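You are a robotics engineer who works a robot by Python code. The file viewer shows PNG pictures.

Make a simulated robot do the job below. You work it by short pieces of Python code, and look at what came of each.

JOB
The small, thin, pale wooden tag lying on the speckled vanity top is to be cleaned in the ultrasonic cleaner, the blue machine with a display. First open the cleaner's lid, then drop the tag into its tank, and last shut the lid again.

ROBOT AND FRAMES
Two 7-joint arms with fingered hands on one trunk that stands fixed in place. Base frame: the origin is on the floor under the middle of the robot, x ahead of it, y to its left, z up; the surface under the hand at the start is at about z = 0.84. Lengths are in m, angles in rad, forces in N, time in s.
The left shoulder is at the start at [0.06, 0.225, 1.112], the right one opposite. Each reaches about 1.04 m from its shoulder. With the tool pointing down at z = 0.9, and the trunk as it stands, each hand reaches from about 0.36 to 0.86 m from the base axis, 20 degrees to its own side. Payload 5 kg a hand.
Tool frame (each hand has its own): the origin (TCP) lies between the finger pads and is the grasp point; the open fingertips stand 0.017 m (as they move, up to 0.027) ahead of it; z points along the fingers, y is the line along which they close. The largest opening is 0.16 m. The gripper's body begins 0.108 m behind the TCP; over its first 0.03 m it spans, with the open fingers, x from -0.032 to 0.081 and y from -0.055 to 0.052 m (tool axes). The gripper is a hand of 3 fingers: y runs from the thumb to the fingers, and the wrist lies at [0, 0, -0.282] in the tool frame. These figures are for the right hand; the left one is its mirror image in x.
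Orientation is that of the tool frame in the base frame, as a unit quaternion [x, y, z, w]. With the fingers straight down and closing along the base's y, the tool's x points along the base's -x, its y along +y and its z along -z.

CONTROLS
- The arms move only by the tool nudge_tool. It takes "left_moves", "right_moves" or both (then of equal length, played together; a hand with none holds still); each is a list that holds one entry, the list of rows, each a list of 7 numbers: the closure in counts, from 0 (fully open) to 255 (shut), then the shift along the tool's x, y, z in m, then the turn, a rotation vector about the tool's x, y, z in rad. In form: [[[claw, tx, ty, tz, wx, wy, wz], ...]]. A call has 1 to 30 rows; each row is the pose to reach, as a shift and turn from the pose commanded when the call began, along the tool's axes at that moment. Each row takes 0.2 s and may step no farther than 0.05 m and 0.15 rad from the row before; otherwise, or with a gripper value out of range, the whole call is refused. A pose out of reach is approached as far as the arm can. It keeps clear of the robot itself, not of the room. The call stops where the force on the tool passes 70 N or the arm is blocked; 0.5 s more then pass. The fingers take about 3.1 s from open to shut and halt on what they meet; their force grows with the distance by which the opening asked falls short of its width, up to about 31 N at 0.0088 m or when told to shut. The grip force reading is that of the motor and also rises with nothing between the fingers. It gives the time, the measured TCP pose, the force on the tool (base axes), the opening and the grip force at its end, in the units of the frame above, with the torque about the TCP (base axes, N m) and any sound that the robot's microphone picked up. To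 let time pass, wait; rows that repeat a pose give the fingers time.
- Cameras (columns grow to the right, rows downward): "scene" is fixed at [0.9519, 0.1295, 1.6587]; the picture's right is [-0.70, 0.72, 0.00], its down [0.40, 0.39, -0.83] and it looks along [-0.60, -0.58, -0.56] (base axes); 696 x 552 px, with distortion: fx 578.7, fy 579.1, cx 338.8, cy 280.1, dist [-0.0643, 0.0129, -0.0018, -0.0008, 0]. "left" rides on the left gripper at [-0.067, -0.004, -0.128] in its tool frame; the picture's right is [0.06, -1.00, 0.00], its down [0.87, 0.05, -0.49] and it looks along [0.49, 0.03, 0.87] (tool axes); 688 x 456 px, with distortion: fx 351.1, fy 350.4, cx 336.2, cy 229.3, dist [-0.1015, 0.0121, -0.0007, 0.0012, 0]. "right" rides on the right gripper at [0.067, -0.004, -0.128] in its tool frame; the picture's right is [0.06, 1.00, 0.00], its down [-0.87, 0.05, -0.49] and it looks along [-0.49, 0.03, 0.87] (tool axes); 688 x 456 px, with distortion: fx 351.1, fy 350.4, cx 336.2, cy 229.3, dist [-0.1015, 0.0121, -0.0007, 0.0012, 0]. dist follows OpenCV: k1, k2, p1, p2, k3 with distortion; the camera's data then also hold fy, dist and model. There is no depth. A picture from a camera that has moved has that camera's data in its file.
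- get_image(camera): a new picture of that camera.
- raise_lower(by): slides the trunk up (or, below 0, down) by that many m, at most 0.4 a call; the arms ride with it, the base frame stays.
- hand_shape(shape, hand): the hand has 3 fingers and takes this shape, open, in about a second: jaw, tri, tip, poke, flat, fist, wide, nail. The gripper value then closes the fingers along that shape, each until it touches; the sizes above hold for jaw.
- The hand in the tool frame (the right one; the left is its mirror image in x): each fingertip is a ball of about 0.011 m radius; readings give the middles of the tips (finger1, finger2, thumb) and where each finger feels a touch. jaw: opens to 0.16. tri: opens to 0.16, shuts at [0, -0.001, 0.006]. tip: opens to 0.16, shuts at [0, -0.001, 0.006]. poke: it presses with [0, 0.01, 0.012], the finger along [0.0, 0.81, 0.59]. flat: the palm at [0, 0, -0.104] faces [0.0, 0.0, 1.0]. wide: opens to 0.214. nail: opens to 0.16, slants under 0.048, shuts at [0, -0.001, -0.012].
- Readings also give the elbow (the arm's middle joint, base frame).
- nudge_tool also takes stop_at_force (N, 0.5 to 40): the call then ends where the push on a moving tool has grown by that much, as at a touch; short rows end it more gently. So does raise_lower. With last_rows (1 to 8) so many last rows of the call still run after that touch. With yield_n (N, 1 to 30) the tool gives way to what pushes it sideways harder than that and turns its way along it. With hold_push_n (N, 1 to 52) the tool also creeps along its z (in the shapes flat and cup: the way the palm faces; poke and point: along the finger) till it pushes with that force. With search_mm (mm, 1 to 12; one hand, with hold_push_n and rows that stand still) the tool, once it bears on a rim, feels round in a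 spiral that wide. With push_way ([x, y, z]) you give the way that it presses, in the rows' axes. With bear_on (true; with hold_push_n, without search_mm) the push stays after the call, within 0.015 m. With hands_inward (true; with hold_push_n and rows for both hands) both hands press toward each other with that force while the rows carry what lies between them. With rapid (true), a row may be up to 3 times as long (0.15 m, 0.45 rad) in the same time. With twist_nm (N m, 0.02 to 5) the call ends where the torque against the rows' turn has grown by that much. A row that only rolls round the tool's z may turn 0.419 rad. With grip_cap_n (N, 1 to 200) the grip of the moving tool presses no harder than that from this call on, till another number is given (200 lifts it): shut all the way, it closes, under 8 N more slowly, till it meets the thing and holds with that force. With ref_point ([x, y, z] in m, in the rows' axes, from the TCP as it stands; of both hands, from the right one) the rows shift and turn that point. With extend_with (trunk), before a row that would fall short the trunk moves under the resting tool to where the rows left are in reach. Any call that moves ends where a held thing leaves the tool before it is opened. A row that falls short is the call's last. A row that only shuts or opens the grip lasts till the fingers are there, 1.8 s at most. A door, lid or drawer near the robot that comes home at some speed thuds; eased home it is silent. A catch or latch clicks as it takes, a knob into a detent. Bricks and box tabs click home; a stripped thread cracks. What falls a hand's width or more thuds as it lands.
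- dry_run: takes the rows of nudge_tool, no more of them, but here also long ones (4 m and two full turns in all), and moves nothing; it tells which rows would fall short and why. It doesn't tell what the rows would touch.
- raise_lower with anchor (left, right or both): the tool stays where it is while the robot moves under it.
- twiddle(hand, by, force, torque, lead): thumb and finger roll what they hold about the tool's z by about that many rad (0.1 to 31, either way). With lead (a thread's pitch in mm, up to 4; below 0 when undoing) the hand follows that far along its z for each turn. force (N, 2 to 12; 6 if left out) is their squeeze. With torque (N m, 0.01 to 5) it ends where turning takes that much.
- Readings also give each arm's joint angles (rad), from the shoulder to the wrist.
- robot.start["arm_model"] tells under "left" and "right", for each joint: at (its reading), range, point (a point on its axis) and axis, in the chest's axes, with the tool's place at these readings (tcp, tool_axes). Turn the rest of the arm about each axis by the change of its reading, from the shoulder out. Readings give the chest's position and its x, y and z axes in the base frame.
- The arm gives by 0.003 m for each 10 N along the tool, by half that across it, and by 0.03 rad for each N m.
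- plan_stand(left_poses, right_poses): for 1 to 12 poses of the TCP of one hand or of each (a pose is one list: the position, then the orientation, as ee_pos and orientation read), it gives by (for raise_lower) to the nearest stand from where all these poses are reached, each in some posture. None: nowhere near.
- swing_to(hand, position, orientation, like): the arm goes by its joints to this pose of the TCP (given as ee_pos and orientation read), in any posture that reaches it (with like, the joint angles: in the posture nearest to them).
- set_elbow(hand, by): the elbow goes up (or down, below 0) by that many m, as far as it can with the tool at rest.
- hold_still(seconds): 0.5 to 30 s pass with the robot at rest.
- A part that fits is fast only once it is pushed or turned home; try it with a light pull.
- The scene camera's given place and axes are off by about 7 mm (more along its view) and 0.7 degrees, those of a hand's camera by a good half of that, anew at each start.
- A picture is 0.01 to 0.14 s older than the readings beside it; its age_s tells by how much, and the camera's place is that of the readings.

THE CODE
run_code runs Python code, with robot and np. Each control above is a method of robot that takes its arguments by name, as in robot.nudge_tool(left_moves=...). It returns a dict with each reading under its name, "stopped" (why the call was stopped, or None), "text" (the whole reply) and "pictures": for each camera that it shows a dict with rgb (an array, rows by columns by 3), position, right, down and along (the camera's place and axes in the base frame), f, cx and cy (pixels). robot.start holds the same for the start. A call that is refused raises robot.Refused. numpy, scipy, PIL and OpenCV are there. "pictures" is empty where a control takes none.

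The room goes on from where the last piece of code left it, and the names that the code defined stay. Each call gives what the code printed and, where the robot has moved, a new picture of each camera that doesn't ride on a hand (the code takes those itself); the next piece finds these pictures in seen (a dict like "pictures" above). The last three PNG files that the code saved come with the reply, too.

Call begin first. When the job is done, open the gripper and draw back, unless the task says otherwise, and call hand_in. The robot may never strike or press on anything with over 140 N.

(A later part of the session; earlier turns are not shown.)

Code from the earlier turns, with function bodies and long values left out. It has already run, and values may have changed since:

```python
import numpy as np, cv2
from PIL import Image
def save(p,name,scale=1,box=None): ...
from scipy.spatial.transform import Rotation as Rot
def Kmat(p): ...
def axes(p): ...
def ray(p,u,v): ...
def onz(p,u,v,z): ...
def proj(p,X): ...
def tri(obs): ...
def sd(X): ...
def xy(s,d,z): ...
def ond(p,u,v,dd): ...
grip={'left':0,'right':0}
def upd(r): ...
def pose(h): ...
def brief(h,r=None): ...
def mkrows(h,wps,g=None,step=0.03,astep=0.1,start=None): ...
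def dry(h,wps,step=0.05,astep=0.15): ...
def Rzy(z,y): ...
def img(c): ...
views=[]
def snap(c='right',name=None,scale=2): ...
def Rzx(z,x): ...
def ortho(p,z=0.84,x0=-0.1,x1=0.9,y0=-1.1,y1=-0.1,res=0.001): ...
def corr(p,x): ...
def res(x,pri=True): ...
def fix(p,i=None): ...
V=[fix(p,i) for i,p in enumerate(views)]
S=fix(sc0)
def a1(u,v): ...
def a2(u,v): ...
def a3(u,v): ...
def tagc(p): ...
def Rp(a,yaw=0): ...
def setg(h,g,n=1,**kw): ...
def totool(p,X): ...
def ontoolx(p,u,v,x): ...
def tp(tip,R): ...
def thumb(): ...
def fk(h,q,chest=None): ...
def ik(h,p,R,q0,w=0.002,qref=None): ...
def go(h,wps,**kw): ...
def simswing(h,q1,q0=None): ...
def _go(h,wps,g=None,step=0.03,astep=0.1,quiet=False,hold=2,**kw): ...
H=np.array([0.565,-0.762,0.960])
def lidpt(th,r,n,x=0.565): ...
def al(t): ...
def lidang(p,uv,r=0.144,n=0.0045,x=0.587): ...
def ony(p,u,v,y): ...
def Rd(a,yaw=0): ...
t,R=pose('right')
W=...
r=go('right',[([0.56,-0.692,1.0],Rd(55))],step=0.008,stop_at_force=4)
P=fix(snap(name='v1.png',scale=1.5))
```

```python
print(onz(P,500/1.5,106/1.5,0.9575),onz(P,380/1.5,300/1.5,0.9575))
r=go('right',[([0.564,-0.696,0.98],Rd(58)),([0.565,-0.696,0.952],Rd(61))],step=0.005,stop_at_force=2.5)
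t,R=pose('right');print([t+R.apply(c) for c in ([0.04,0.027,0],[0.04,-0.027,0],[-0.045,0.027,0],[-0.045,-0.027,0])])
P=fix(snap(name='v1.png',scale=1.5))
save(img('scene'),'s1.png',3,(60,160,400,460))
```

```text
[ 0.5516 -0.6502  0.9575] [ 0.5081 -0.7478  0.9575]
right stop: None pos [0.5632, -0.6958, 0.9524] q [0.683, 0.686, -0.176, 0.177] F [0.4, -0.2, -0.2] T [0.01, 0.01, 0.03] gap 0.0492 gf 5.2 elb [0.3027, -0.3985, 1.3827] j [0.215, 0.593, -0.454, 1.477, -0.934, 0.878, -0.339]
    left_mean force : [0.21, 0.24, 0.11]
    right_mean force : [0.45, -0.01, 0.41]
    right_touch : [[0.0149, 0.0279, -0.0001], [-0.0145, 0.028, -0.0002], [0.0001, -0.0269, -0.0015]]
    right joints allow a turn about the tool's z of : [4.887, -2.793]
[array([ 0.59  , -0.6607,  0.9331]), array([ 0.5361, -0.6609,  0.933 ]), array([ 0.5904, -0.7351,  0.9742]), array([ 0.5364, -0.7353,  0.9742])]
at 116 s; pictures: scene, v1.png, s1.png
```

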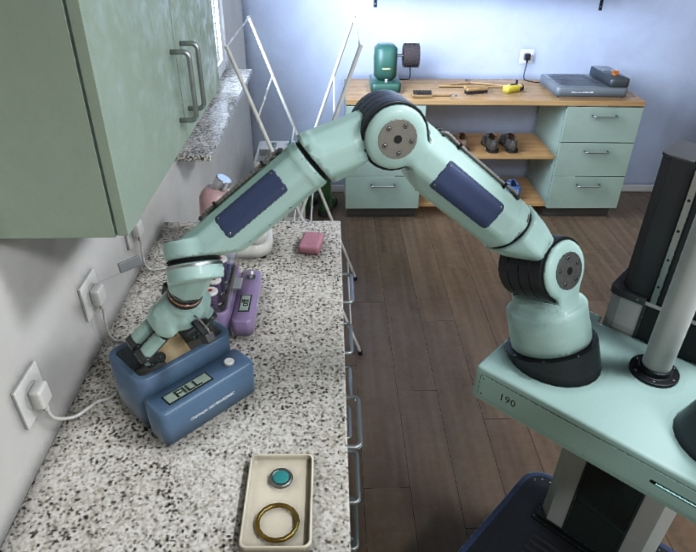

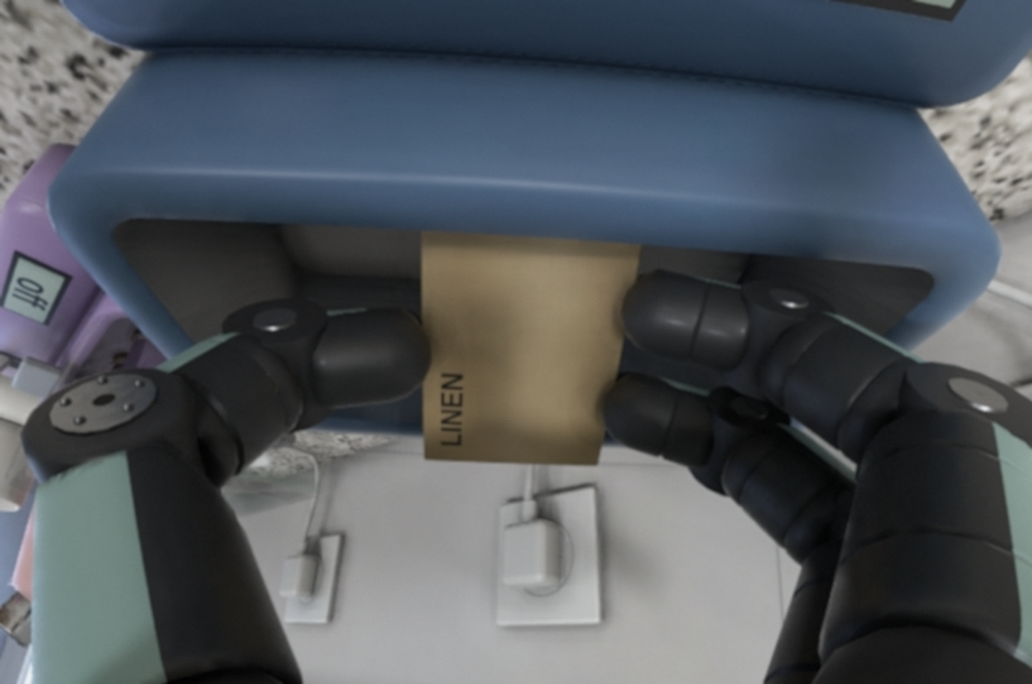

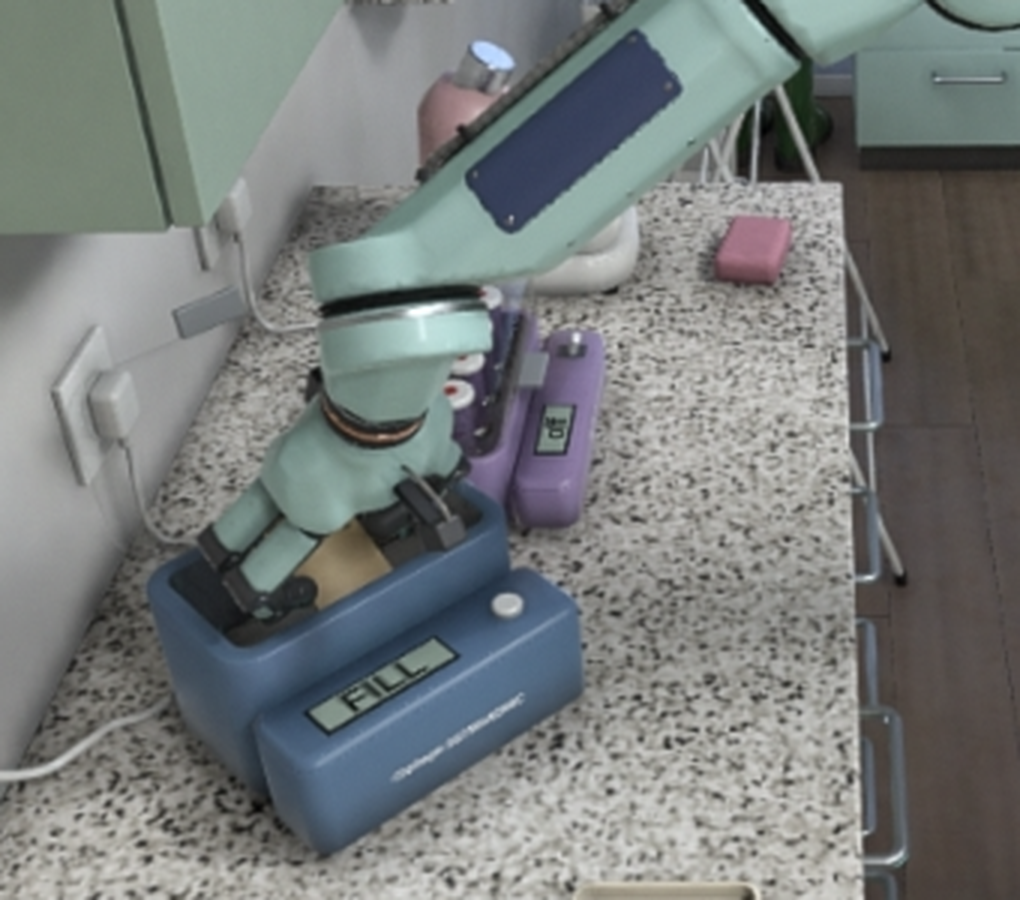

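```python
r=setg('right',145,4);brief('right',r)
P=fix(snap(name='v1.png',scale=1.5))
```

```text
right stop: None pos [0.5632, -0.6958, 0.9525] q [0.683, 0.686, -0.176, 0.177] F [-0.4, -0.2, 0.2] T [-0.04, 0.04, 0.0] gap 0.0689 gf 0.0 elb [0.3027, -0.3985, 1.3827] j [0.215, 0.593, -0.454, 1.478, -0.934, 0.878, -0.339]
    left_mean force : [0.11, 0.04, -0.01]
    right_mean force : [0.19, -0.03, -0.04]
    right joints allow a turn about the tool's z of : [4.887, -2.793]
at 119 s; pictures: scene, v1.png
```

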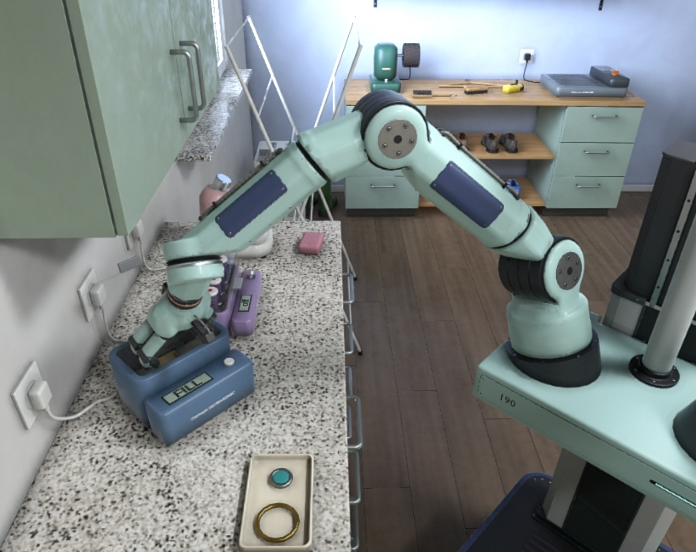

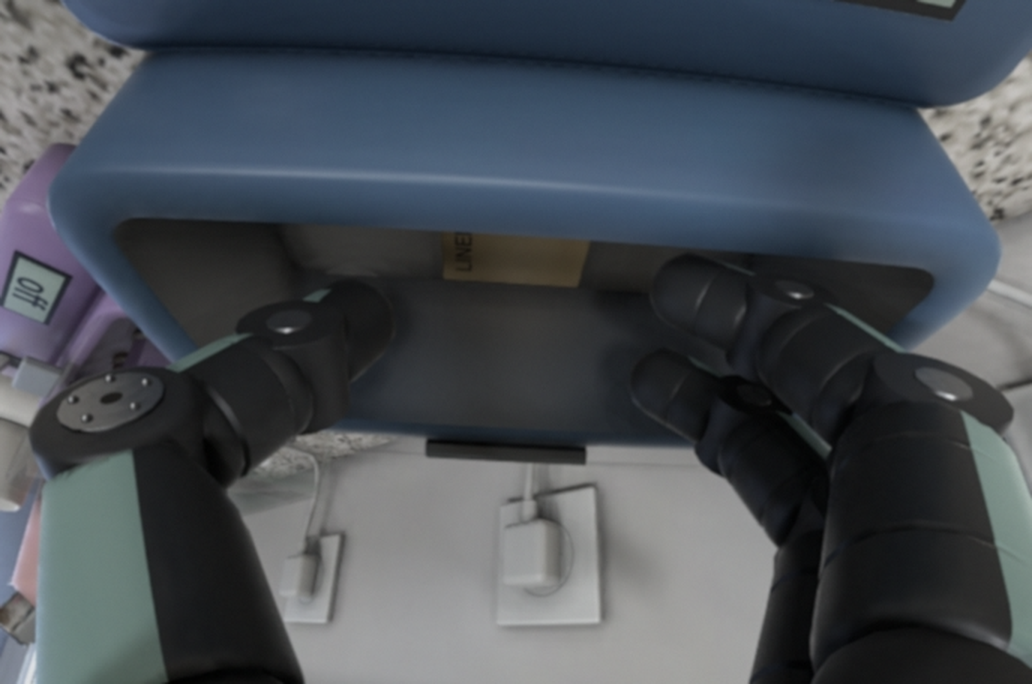

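```python
go('right',[([0.562,-0.69,1.005],Rd(56))],step=0.008,stop_at_force=3)
P=fix(snap(name='v1.png',scale=1.5))
go('right',[([0.545,-0.60,1.05],Rd(55)),([0.50,-0.50,1.09],Rd(55,10))],step=0.02)
go('right',[([0.50,-0.50,1.09],Rp(40,10))],astep=0.12)
r=upd(robot.hand_shape(shape='jaw',hand='right'));grip['right']=0
hs={}
for g in (120,160,195,220):
    r=setg('right',g,3,grip_cap_n=5);print(g,r['right_finger_gap'],r['right_fingertips'])
    hs[g]=fix(snap())
ims=[hs[g]['rgb'] for g in hs]
Image.fromarray(np.vstack([np.hstack(ims[:2]),np.hstack(ims[2:])])).save('v2.png')
print('lid top',ony(V[2],220+850/5,260+705/5,-0.759))
```

```text
right stop: None pos [0.5643, -0.6899, 1.0055] q [0.677, 0.676, -0.206, 0.208] F [-0.5, -0.3, -0.1] T [-0.02, -0.04, 0.0] gap 0.0689 gf 0.1 elb [0.2917, -0.3757, 1.4071] j [0.098, 0.534, -0.525, 1.511, -1.038, 0.935, -0.276]
    left_mean force : [0.09, -0.38, -0.02]
    right_mean force : [0.37, -0.05, 0.25]
    right joints allow a turn about the tool's z of : [4.887, -2.793]
right stop: None pos [0.5007, -0.4991, 1.0914] q [0.614, 0.73, -0.195, 0.231] F [0.0, 0.0, 0.3] T [0.01, 0.02, 0.04] gap 0.0689 gf 0.0 elb [0.1576, -0.3395, 1.4856] j [-0.396, 0.164, -0.536, 1.991, -1.375, 1.213, -0.068]
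    left_mean force : [0.2, -0.01, 0.36]
    right_mean force : [-0.21, 0.36, 0.1]
    right joints allow a turn about the tool's z of : [2.967, -2.793]
right stop: None pos [0.5002, -0.5011, 1.0893] q [0.904, 0.08, 0.036, 0.418] F [0.2, -1.0, 0.0] T [-0.02, 0.0, 0.0] gap 0.0689 gf 0.1 elb [0.1801, -0.3221, 1.4868] j [-0.459, 0.227, -0.534, 2.124, -1.705, 1.3, 1.812]
    left_mean force : [-0.17, -0.04, -0.22]
    right_mean force : [-0.02, 0.44, -0.3]
    right joints allow a turn about the tool's z of : [1.047, -4.712]
120 0.0838 [[0.0145, 0.0522, 0.0058], [-0.0141, 0.0519, 0.0068], [0.0, -0.0542, 0.0049]]
160 0.059 [[0.0147, 0.0398, 0.0058], [-0.0152, 0.0417, 0.006], [0.0003, -0.0409, 0.0049]]
195 0.0362 [[0.0143, 0.0284, 0.0069], [-0.0147, 0.029, 0.0061], [-0.0003, -0.0296, 0.0049]]
220 0.0236 [[0.0153, 0.0216, 0.0066], [-0.0154, 0.0206, 0.0055], [0.0003, -0.0235, 0.0036]]
lid top [ 0.6211 -0.759   0.9702]
at 136 s; pictures: scene, v1.png, v2.png
```

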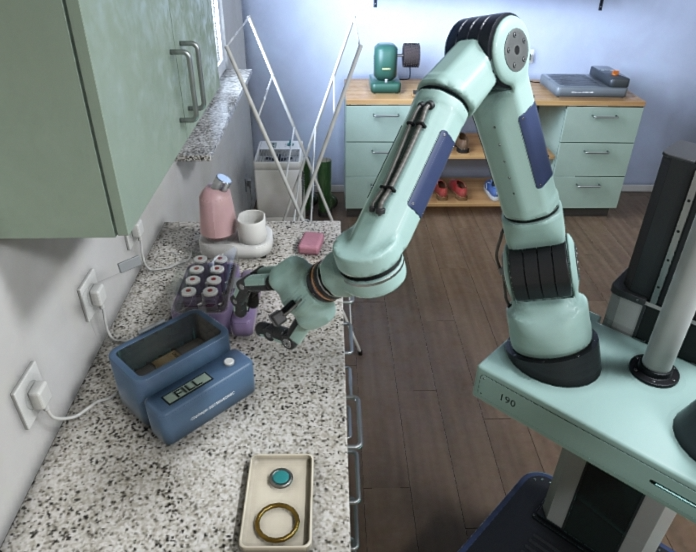

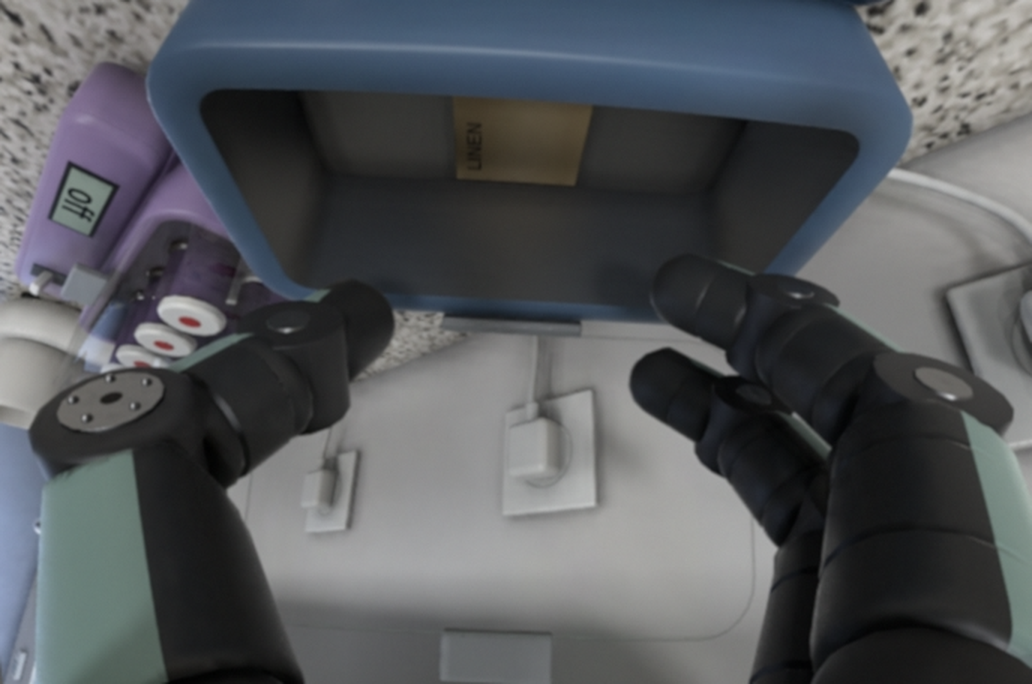

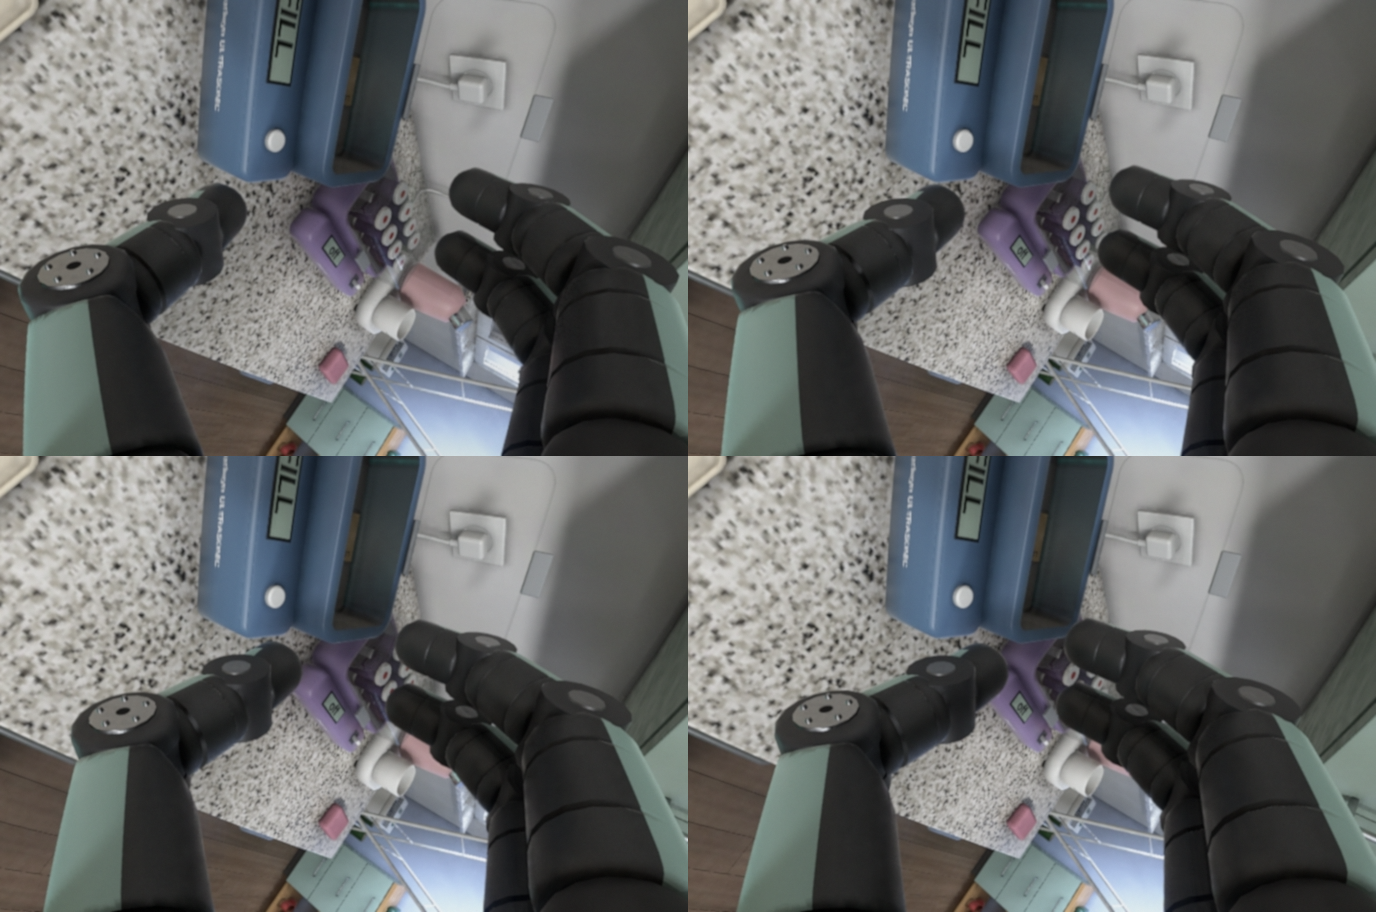

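```python
px={120:[(181,211),(74,265),(540,192),(631,254)],160:[(210,211),(97,261),(515,189),(605,249)],195:[(236,211),(123,255),(485,185),(586,244)],220:[(250,212),(138,254),(468,183),(567,240)]}
for g in px:
    print(g,[ontoolx(hs[g],*uv,x)[1:] for uv,x in zip(px[g],(0.0125,0.0145,0.0275,0.029))],[ontoolx(hs[g],*uv,x)[1:] for uv,x in zip(px[g],(0.011,0.013,0.029,0.031))])
P=hs[160]
print('tab',tri([(P,553,97),(fix(views[-5]),551/1.5,634/1.5)]),tri([(P,541,141),(fix(views[-5]),443/1.5,631/1.5)]))
```

```text
120 [array([-0.0609, -0.0171]), array([-0.0755, -0.0546]), array([ 0.0642, -0.0153]), array([ 0.0668, -0.057 ])] [array([-0.0623, -0.0142]), array([-0.0773, -0.0527]), array([ 0.0616, -0.0192]), array([ 0.063 , -0.0604])]
160 [array([-0.0509, -0.0158]), array([-0.0704, -0.0521]), array([ 0.0552, -0.0143]), array([ 0.0604, -0.0552])] [array([-0.052, -0.013]), array([-0.0721, -0.0501]), array([ 0.0529, -0.0183]), array([ 0.057 , -0.0587])]
195 [array([-0.0419, -0.0147]), array([-0.0649, -0.0485]), array([ 0.0448, -0.0127]), array([ 0.0563, -0.0532])] [array([-0.0428, -0.0118]), array([-0.0664, -0.0465]), array([ 0.0429, -0.0167]), array([ 0.053 , -0.0568])]
220 [array([-0.0369, -0.0148]), array([-0.061 , -0.0476]), array([ 0.0388, -0.0119]), array([ 0.0518, -0.0517])] [array([-0.0376, -0.012 ]), array([-0.0624, -0.0455]), array([ 0.0371, -0.016 ]), array([ 0.0487, -0.0553])]
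tab (array([ 0.5981, -0.8803,  1.0873]), [0.0002, 0.0002]) (array([ 0.542 , -0.8901,  1.0889]), [0.0031, 0.0031])
at 136 s; pictures: none, as the robot has not moved
```

```python
Pd=fix(views[-5]);P=hs[160]
print(tri([(P,536,95),(Pd,551/1.5,634/1.5)]),tri([(P,521,137),(Pd,443/1.5,631/1.5)]))
print(lidang(Pd,np.array([551,634])/1.5,0.1255,0.0045,0.587),lidang(Pd,np.array([443,631])/1.5,0.1255,0.0045,0.543),lidang(P,np.array([553,97])),lidang(seen['scene'] if False else S,np.array([60+178/3,160+312/3])))
def handpts(g):
    h=0.08*(1-g/255)+0.011
    dip=h+0.011; pip=np.interp(g,[0,120,160,195,220,255],[0.088,0.072,0.066,0.061,0.056,0.05]);pz=np.interp(g,[120,220],[-0.055,-0.049])
    out={}
    for nm,x,sg in(('f1',0.015,1),('f2',-0.015,1),('th',0,-1)):
        J=np.array([[x,sg*h,0.0057],[x,sg*dip,-0.016],[x,sg*pip,pz],[x,sg*0.04,-0.11]]);rad=[0.011,0.012,0.014,0.014]
        L=[]
        for i in range(3):
            for a in np.linspace(0,1,8): L.append(np.r_[J[i]*(1-a)+J[i+1]*a,rad[i]*(1-a)+rad[i+1]*a])
        out[nm]=np.array(L)
    out['body']=np.array([[0,0.022,-0.135,0.037],[0,-0.022,-0.135,0.037],[0,0,-0.17,0.042],[0,0,-0.21,0.042],[0,0,-0.25,0.05],[0,0,-0.29,0.06],[0.067,0,-0.128,0.02]])
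    return out
def dbox(P,lo,hi):
    d=np.maximum(np.array(lo)-P,P-np.array(hi));return np.linalg.norm(np.maximum(d,0),axis=1)+np.minimum(d.max(1),0)
def clear(t,R,g,th):
    res={};c,s_=np.cos(np.radians(th)),np.sin(np.radians(th))
    for nm,L in handpts(g).items():
        X=t+R.apply(L[:,:3]);D=X-H;Q=np.c_[X[:,0],D[:,1]*c+D[:,2]*s_,-D[:,1]*s_+D[:,2]*c]
        lid=np.minimum(dbox(Q,[0.465,0,-0.002],[0.665,0.1255,0.0105]),dbox(Q,[0.543,0.125,0.0045],[0.587,0.144,0.0095]))-L[:,3]
        body=np.minimum(dbox(X,[0.465,-0.76,0.8],[0.665,-0.637,0.9575]),dbox(X,[0.465,-0.64,0.8],[0.665,-0.57,0.925]))-L[:,3]
        cab=dbox(sd(X.T).T,[-0.7,0.878,1.25],[0.025,1.1,2])-L[:,3]
        res[nm]=tuple(int(round(1000*v.min())) for v in(lid,body,cab))
    return res
def fpose(th,r,n,a,g,yaw=15):
    R=Rp(a,yaw);h=0.08*(1-g/255)+0.011
    return lidpt(th,r,n,0.57)-R.apply([0,h,0.0057]),R
for a,g in ((34,105),(36,115),(38,120),(40,130)):
    for r_,n in ((0.164,0.0),(0.164,0.032),(0.15,0.032),(0.14,0.032),(0.14,0.026)):
        print(a,g,r_,n,clear(*fpose(103.5,r_,n,a,g),g,103.5))
```

```text
(array([ 0.5886, -0.8025,  1.0829]), [0.0008, 0.0008]) (array([ 0.5446, -0.7951,  1.0831]), [0.0008, 0.0008])
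(np.float64(101.25), np.float64(1.2209270062978705)) (np.float64(100.75), np.float64(1.9140633719322717)) (np.float64(91.25), np.float64(0.7203401201204915)) (np.float64(100.5), np.float64(0.37832777770881))
34 105 0.164 0.0 {'f1': (10, 155, 67), 'f2': (10, 157, 67), 'th': (26, 55, 138), 'body': (111, 137, 49)}
34 105 0.164 0.032 {'f1': (16, 158, 74), 'f2': (22, 161, 74), 'th': (-6, 48, 142), 'body': (81, 130, 52)}
34 105 0.15 0.032 {'f1': (6, 144, 88), 'f2': (13, 147, 88), 'th': (-6, 34, 155), 'body': (77, 116, 65)}
34 105 0.14 0.032 {'f1': (-1, 134, 98), 'f2': (6, 138, 98), 'th': (-6, 24, 165), 'body': (73, 106, 72)}
34 105 0.14 0.026 {'f1': (-5, 133, 96), 'f2': (1, 136, 96), 'th': (0, 25, 164), 'body': (79, 108, 75)}
36 115 0.164 0.0 {'f1': (10, 155, 61), 'f2': (10, 157, 61), 'th': (27, 62, 131), 'body': (113, 145, 41)}
36 115 0.164 0.032 {'f1': (16, 158, 68), 'f2': (23, 161, 68), 'th': (-5, 55, 134), 'body': (83, 138, 44)}
36 115 0.15 0.032 {'f1': (6, 144, 82), 'f2': (13, 147, 82), 'th': (-5, 41, 147), 'body': (78, 124, 55)}
36 115 0.14 0.032 {'f1': (0, 134, 91), 'f2': (6, 138, 91), 'th': (-5, 31, 157), 'body': (74, 115, 63)}
36 115 0.14 0.026 {'f1': (-5, 133, 90), 'f2': (2, 136, 90), 'th': (1, 33, 156), 'body': (80, 116, 65)}
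38 120 0.164 0.0 {'f1': (10, 155, 56), 'f2': (10, 157, 56), 'th': (29, 67, 124), 'body': (113, 152, 35)}
38 120 0.164 0.032 {'f1': (16, 158, 63), 'f2': (23, 161, 63), 'th': (-3, 60, 127), 'body': (84, 145, 37)}
38 120 0.15 0.032 {'f1': (7, 144, 77), 'f2': (14, 147, 77), 'th': (-3, 46, 141), 'body': (78, 131, 47)}
38 120 0.14 0.032 {'f1': (0, 134, 87), 'f2': (7, 138, 87), 'th': (-3, 36, 151), 'body': (75, 121, 55)}
38 120 0.14 0.026 {'f1': (-4, 133, 85), 'f2': (3, 136, 85), 'th': (3, 37, 150), 'body': (81, 123, 57)}
40 130 0.164 0.0 {'f1': (10, 155, 50), 'f2': (10, 157, 50), 'th': (30, 74, 116), 'body': (114, 160, 27)}
40 130 0.164 0.032 {'f1': (16, 158, 57), 'f2': (23, 161, 57), 'th': (-2, 67, 119), 'body': (85, 153, 27)}
40 130 0.15 0.032 {'f1': (7, 144, 71), 'f2': (14, 147, 71), 'th': (-2, 53, 133), 'body': (79, 139, 37)}
40 130 0.14 0.032 {'f1': (1, 134, 81), 'f2': (8, 138, 81), 'th': (-2, 43, 143), 'body': (75, 129, 45)}
40 130 0.14 0.026 {'f1': (-4, 133, 79), 'f2': (3, 136, 79), 'th': (4, 45, 142), 'body': (81, 131, 47)}
at 136 s; pictures: none, as the robot has not moved
```

```python
A,G=38,105
path=[fpose(101,0.165,-0.09,A,G),fpose(101,0.163,-0.03,A,G),fpose(101,0.162,0.03,A,G),fpose(101,0.143,0.031,A,G)]
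for p_ in path: print(p_[0],clear(*p_,G,101))
dry('right',path)
setg('right',G,2)
go('right',path[:1],step=0.02)
r=go('right',path[1:2],step=0.008,stop_at_force=3)
P=fix(snap(name='v1.png',scale=1.5))
print(clear(*pose('right'),G,101))
```

```text
[ 0.5596 -0.6663  1.0969] {'f1': (89, 171, 47), 'f2': (82, 171, 49), 'th': (127, 79, 145), 'body': (200, 186, 69)}
[ 0.5596 -0.7248  1.0835] {'f1': (31, 157, 55), 'f2': (25, 157, 57), 'th': (67, 66, 132), 'body': (143, 157, 46)}
[ 0.5596 -0.7835  1.0711] {'f1': (13, 155, 66), 'f2': (20, 158, 66), 'th': (7, 53, 131), 'body': (86, 142, 42)}
[ 0.5596 -0.7809  1.0522] {'f1': (2, 137, 85), 'f2': (9, 140, 85), 'th': (6, 34, 150), 'body': (78, 123, 58)}
every row is in reach
right fingertips at the last pose, as now bent (base frame): [[0.578, -0.794, 1.066], [0.549, -0.801, 1.066], [0.556, -0.77, 1.032]]
right stop: None pos [0.5596, -0.6661, 1.0967] q [0.89, 0.116, 0.056, 0.437] F [-0.2, 0.7, -0.4] T [-0.01, 0.01, 0.0] gap 0.0927 gf 0.0 elb [0.2198, -0.3488, 1.464] j [-0.154, 0.325, -0.611, 1.841, -1.681, 0.894, 1.681]
    left_mean force : [-0.15, -0.15, -0.06]
    right_mean force : [0.72, -0.92, -0.35]
    right joints allow a turn about the tool's z of : [1.222, -4.538]
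right stop: None pos [0.5592, -0.7242, 1.0831] q [0.891, 0.115, 0.06, 0.436] F [0.2, -0.4, -0.2] T [0.06, -0.02, 0.03] gap 0.0927 gf 0.0 elb [0.2379, -0.368, 1.4451] j [-0.021, 0.374, -0.618, 1.751, -1.625, 0.744, 1.665]
    left_mean force : [0.27, -0.15, -0.11]
    right_mean force : [0.38, -0.11, 0.08]
    right joints allow a turn about the tool's z of : [1.222, -4.538]
{'f1': (32, 157, 55), 'f2': (26, 157, 57), 'th': (68, 65, 133), 'body': (143, 156, 47)}
at 143 s; pictures: scene, v1.png
```

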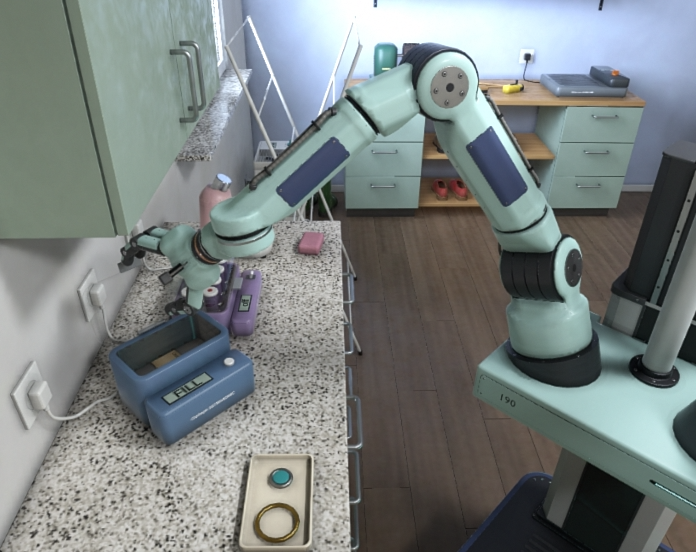

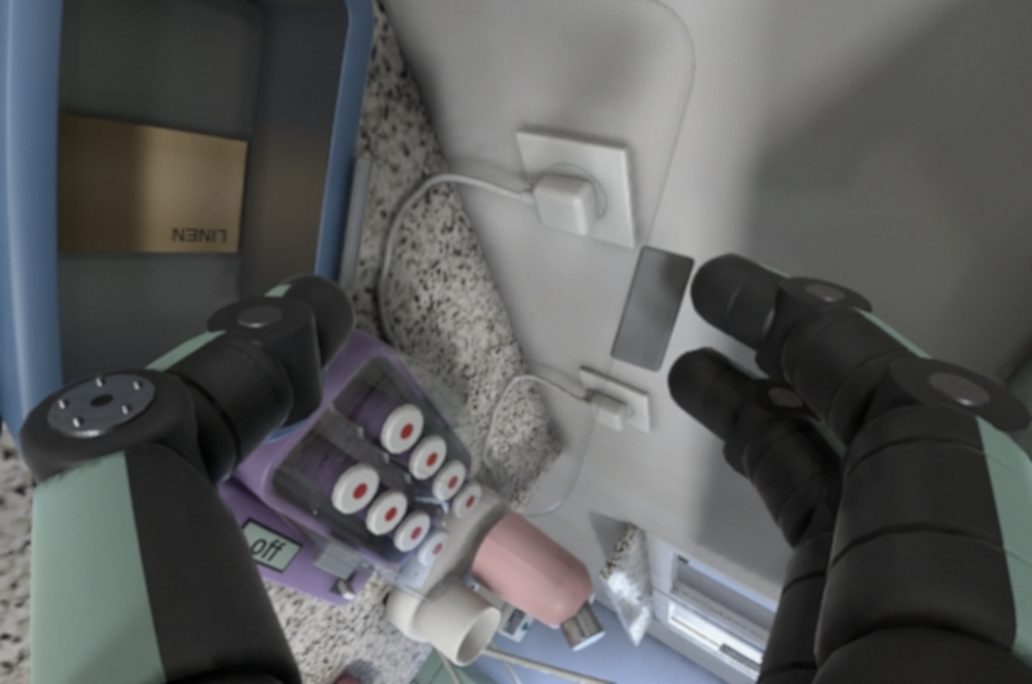

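```python
print(lidang(P,np.array([694,258])/1.5),lidang(P,np.array([659,371])/1.5,x=0.543))
r=go('right',path[2:4],step=0.006,stop_at_force=2.5)
snap(name='v1.png',scale=1.2)
if not r['stopped']:
    r=go('right',[fpose(t,0.141,0.029,A,G) for t in np.arange(99,86,-2)],step=0.006,stop_at_force=3,hold=4)
P=fix(snap(name='v2.png',scale=1.5))
save(img('scene'),'s1.png',3,(60,160,400,460))
```

```text
(np.float64(104.25), np.float64(1.06935972155521)) (np.float64(103.25), np.float64(1.8262093826036216))
right stop: None pos [0.5601, -0.7803, 1.0528] q [0.892, 0.118, 0.058, 0.433] F [0.3, -0.4, 1.1] T [-0.01, -0.01, -0.03] gap 0.0935 gf 0.0 elb [0.2638, -0.3898, 1.4223] j [0.119, 0.461, -0.614, 1.651, -1.567, 0.597, 1.665]
    left_mean force : [-0.12, 0.17, 0.06]
    right_mean force : [0.28, -0.44, 0.47]
    right_touch : [[0.0173, 0.0556, -0.0088], None, None]
    right joints allow a turn about the tool's z of : [3.491, -4.538]
right stop: None pos [0.5597, -0.7466, 1.061] q [0.89, 0.12, 0.056, 0.435] F [0.4, -0.1, -0.5] T [-0.02, 0.03, 0.01] gap 0.0935 gf 0.0 elb [0.2516, -0.3737, 1.4347] j [0.03, 0.426, -0.63, 1.728, -1.63, 0.67, 1.71]
    left_mean force : [-0.24, -0.03, 0.29]
    right_mean force : [-0.13, 0.16, 0.05]
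    right joints allow a turn about the tool's z of : [1.222, -4.712]
at 150 s; pictures: scene, v1.png, v2.png, s1.png
```

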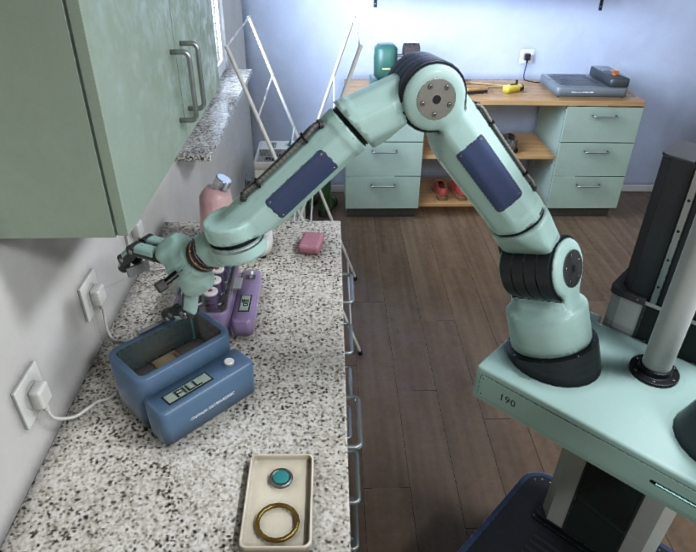

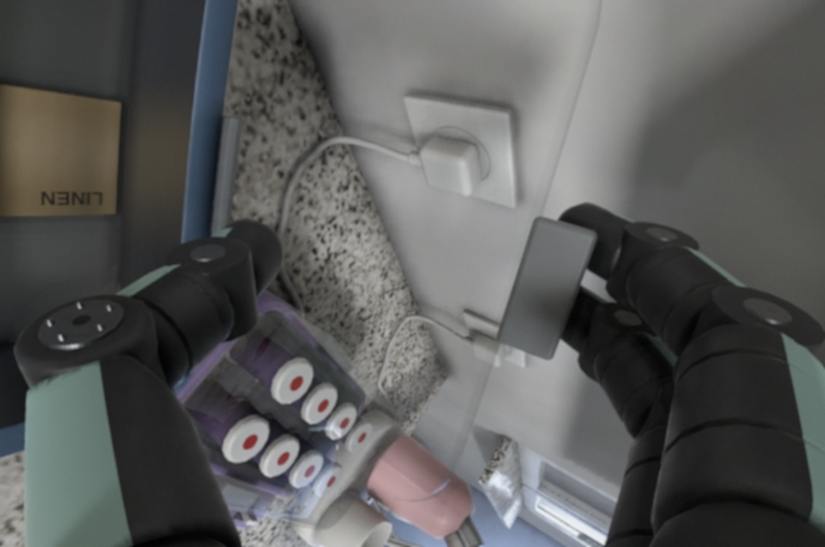

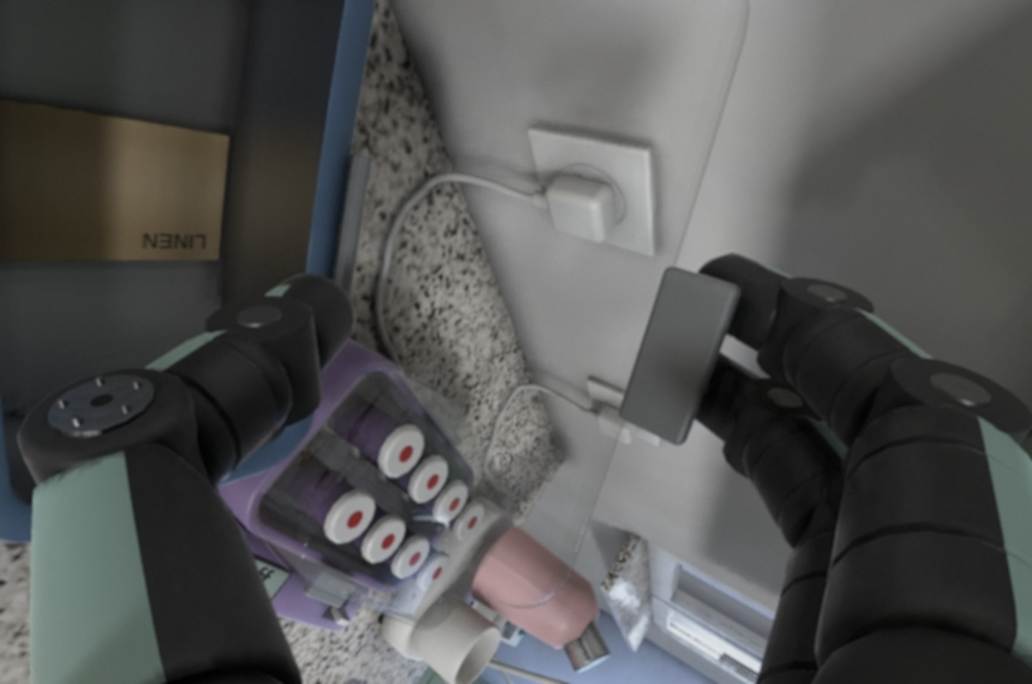

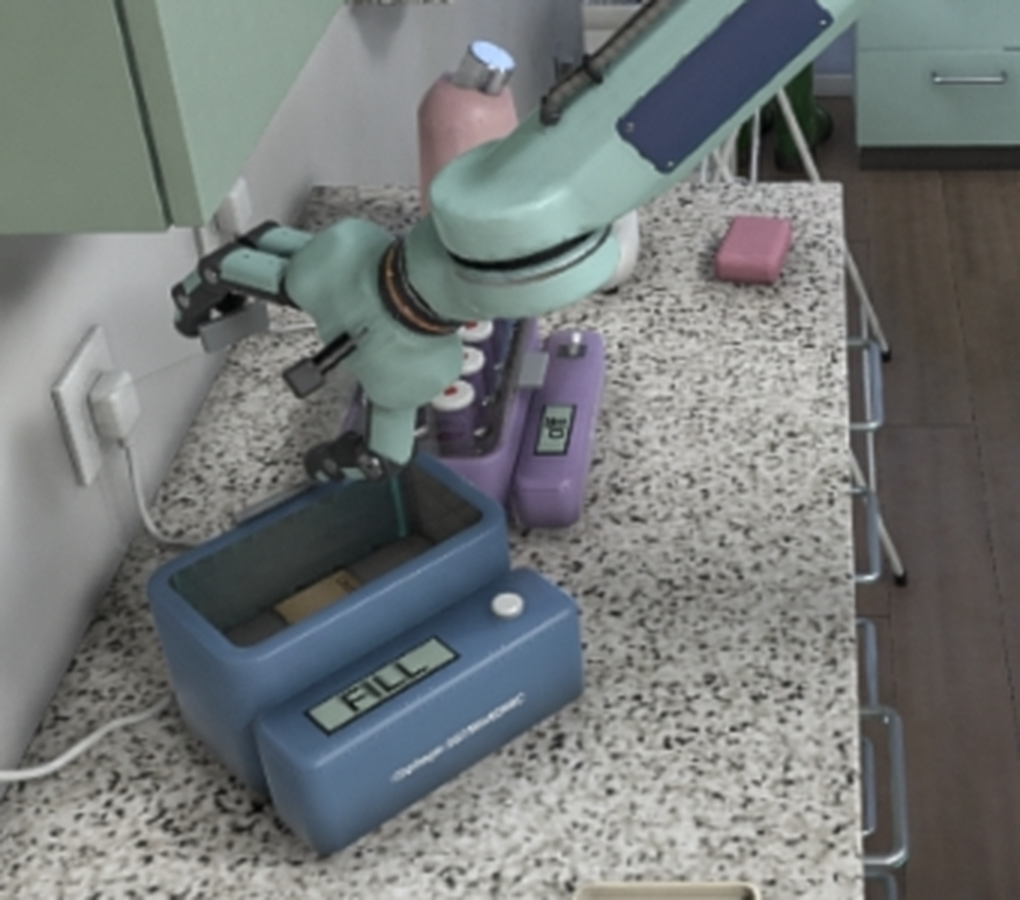

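```python
print(lidang(S,np.array([60+203/3,160+332/3])),clear(*pose('right'),G,87))
def plan(th,a,rf,yaw=15,cl=5):
    g=170
    for it in range(3):
        ns=np.arange(0.034,0.015,-0.0005)
        n=next(n for n in ns if clear(*fpose(th,rf,n,a,g,yaw),g,th)['f1'][0]<=0)
        gs=[g_ for g_ in range(100,245,2) if clear(*fpose(th,rf,n,a,g_,yaw),g_,th)['th'][0]>=cl]
        g=max(gs)
    return n,g
for th in (87,80,72,65,58,50,42,35,25,15):
    n,g=plan(th,38,0.139);t,R=fpose(th,0.139,n,38,g)
    X=t+R.apply([0,-(0.08*(1-g/255)+0.011),0.0057]);D=X-H;c,s_=np.cos(np.radians(th)),np.sin(np.radians(th))
    print(th,round(n,4),g,'thumb x,r,n',round(X[0],3),round(D[1]*c+D[2]*s_,4),round(-D[1]*s_+D[2]*c,4),clear(t,R,g,th))
```

```text
(np.float64(86.5), np.float64(0.9488219463892642)) {'f1': (4, 136, 76), 'f2': (11, 138, 77), 'th': (30, 43, 147), 'body': (80, 132, 58)}
87 0.028 174 thumb x,r,n 0.558 0.084 -0.0183 {'f1': (0, 133, 62), 'f2': (7, 134, 62), 'th': (5, 74, 131), 'body': (80, 146, 42)}
80 0.0265 192 thumb x,r,n 0.56 0.0976 -0.018 {'f1': (0, 133, 56), 'f2': (7, 133, 58), 'th': (5, 85, 129), 'body': (82, 152, 40)}
72 0.025 206 thumb x,r,n 0.562 0.1092 -0.0177 {'f1': (0, 131, 56), 'f2': (7, 131, 60), 'th': (5, 90, 132), 'body': (86, 156, 45)}
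65 0.0245 212 thumb x,r,n 0.562 0.1163 -0.0182 {'f1': (0, 128, 61), 'f2': (7, 128, 67), 'th': (5, 89, 139), 'body': (88, 157, 54)}
58 0.024 218 thumb x,r,n 0.563 0.123 -0.0177 {'f1': (0, 122, 69), 'f2': (7, 122, 75), 'th': (5, 86, 148), 'body': (91, 158, 64)}
50 0.0235 222 thumb x,r,n 0.563 0.1295 -0.0176 {'f1': (0, 113, 81), 'f2': (6, 113, 88), 'th': (5, 79, 162), 'body': (93, 157, 79)}
42 0.0235 228 thumb x,r,n 0.564 0.1357 -0.0148 {'f1': (0, 102, 95), 'f2': (6, 102, 102), 'th': (5, 71, 175), 'body': (96, 155, 93)}
35 0.023 234 thumb x,r,n 0.564 0.1402 -0.0117 {'f1': (0, 90, 108), 'f2': (5, 90, 115), 'th': (5, 62, 189), 'body': (97, 152, 106)}
25 0.0225 234 thumb x,r,n 0.564 0.1462 -0.0115 {'f1': (0, 71, 130), 'f2': (4, 71, 138), 'th': (5, 44, 211), 'body': (100, 141, 128)}
15 0.022 236 thumb x,r,n 0.565 0.1516 -0.009 {'f1': (0, 49, 153), 'f2': (3, 49, 161), 'th': (5, 30, 233), 'body': (102, 126, 149)}
at 150 s; pictures: none, as the robot has not moved
```

```python
def seq(items,hold=3,**kw):
    t0,R0=pose('right');rows=[]
    for g,(t,R) in items:
        rows.append([float(g)]+list(map(float,R0.inv().apply(t-t0)))+list(map(float,(R0.inv()*R).as_rotvec())))
    rows+=[rows[-1]]*hold;grip['right']=items[-1][0]
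    r=upd(robot.nudge_tool(right_moves=[rows],**kw));brief('right',r);return r
it=[(g,fpose(87,0.140,0.031,38,g)) for g in range(111,175,7)]
r=seq(it,stop_at_force=3)
if not r['stopped']:
    it=[(g,fpose(th,0.139,n,38,g)) for th,n,g in [(86,.029,174),(84,.028,174),(83,.028,182),(81,.027,182),(80,.0265,190),(78,.026,190),(76,.026,196),(74,.0255,196),(72,.025,202),(70,.025,202),(68,.025,202),(67,.025,209),(65,.0245,209)]]
    r=seq(it,hold=4,stop_at_force=3)
P=fix(snap(name='v1.png',scale=1.5))
save(img('scene'),'s1.png',3,(60,160,400,460))
```

```text
right stop: None pos [0.5629, -0.759, 1.0738] q [0.891, 0.116, 0.056, 0.435] F [-1.0, -0.5, 0.3] T [-0.02, 0.0, -0.02] gap 0.0502 gf 0.0 elb [0.2484, -0.3758, 1.4313] j [0.058, 0.421, -0.613, 1.67, -1.552, 0.675, 1.607]
    left_mean force : [-0.04, 0.21, 0.2]
    right_mean force : [0.02, -0.21, -0.3]
    right joints allow a turn about the tool's z of : [1.396, -4.538]
right stop: None pos [0.5662, -0.7061, 1.0812] q [0.891, 0.116, 0.056, 0.435] F [-0.3, 0.4, -0.1] T [0.0, 0.02, 0.06] gap 0.0308 gf 0.1 elb [0.2367, -0.3606, 1.4478] j [-0.061, 0.38, -0.62, 1.765, -1.623, 0.782, 1.665]
    left_mean force : [0.09, -0.27, 0.36]
    right_mean force : [-0.18, -0.07, -0.18]
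    right joints allow a turn about the tool's z of : [1.222, -4.538]
at 156 s; pictures: scene, v1.png, s1.png
```

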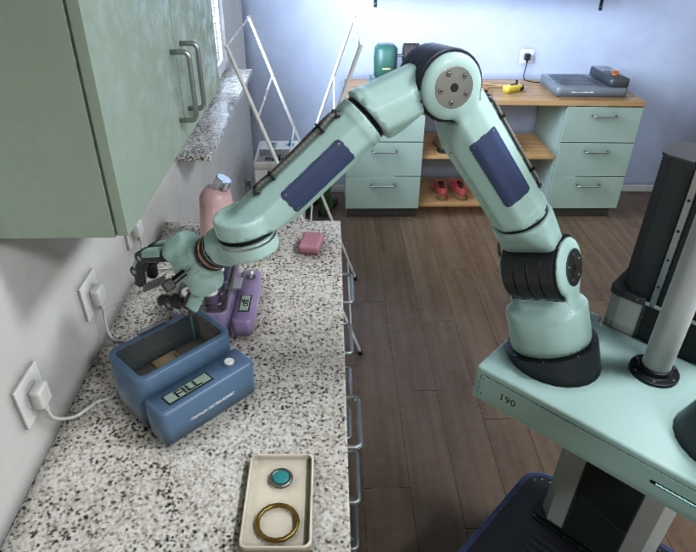

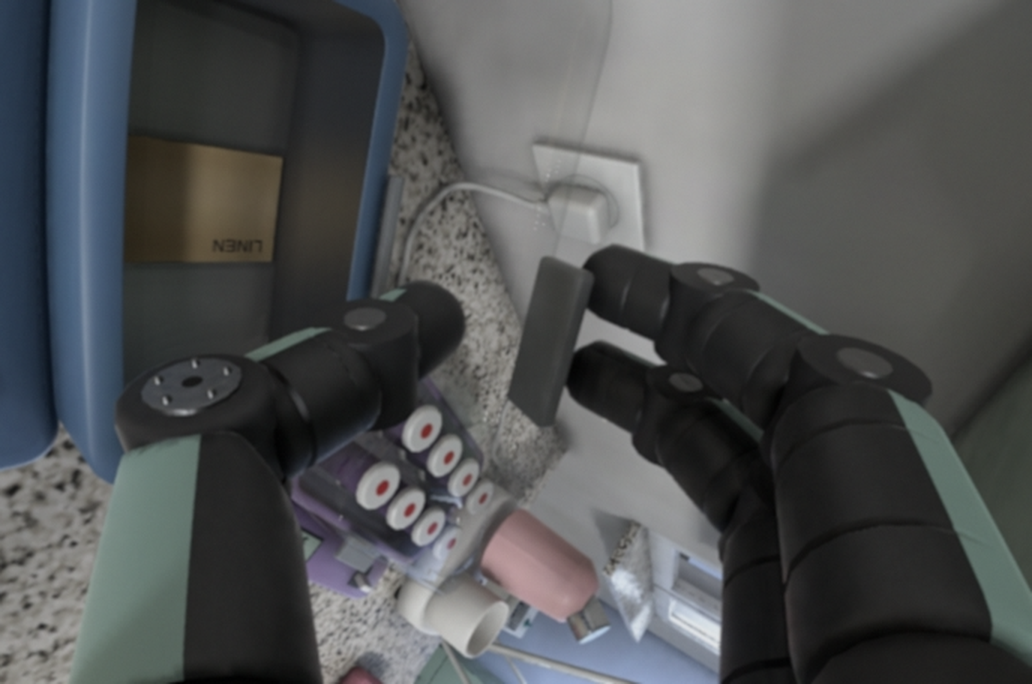

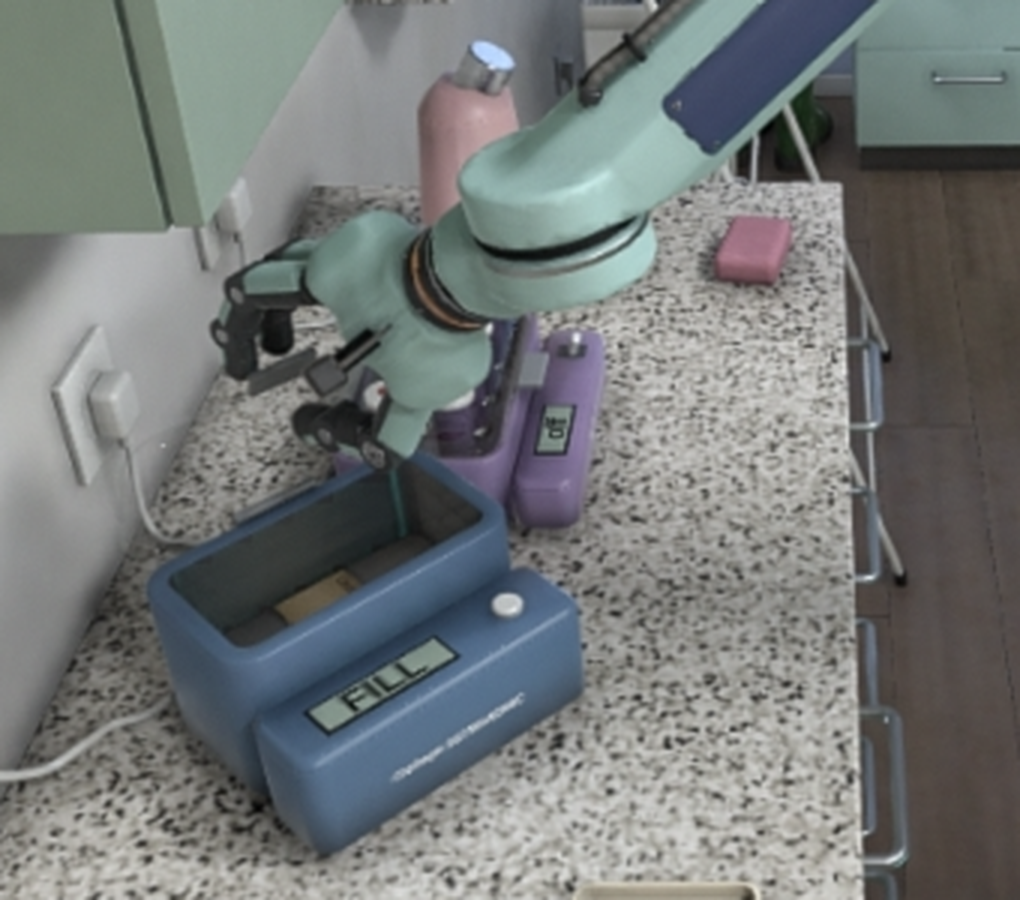

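```python
it=[(209 if th>60 else 217,fpose(th,0.139,np.interp(th,[42,65],[0.0235,0.0245]),38,209 if th>60 else 217)) for th in np.arange(63.5,42,-1.5)]
r=seq(it,hold=5,stop_at_force=3);print(thumb())
P=fix(snap(name='v1.png',scale=1.5))
save(img('scene'),'s1.png',3,(60,160,400,460))
```

```text
right stop: None pos [0.5634, -0.6571, 1.056] q [0.891, 0.12, 0.058, 0.435] F [-1.4, 0.5, -0.6] T [-0.03, 0.0, 0.03] gap 0.024 gf 0.2 elb [0.2429, -0.3429, 1.4507] j [-0.14, 0.389, -0.618, 1.88, -1.73, 0.838, 1.822]
    left_mean force : [0.0, 0.08, 0.06]
    right_mean force : [0.13, 0.04, -0.29]
    right joints allow a turn about the tool's z of : [1.222, -4.712]
[ 0.56   -0.6474  1.0349]
at 160 s; pictures: scene, v1.png, s1.png
```

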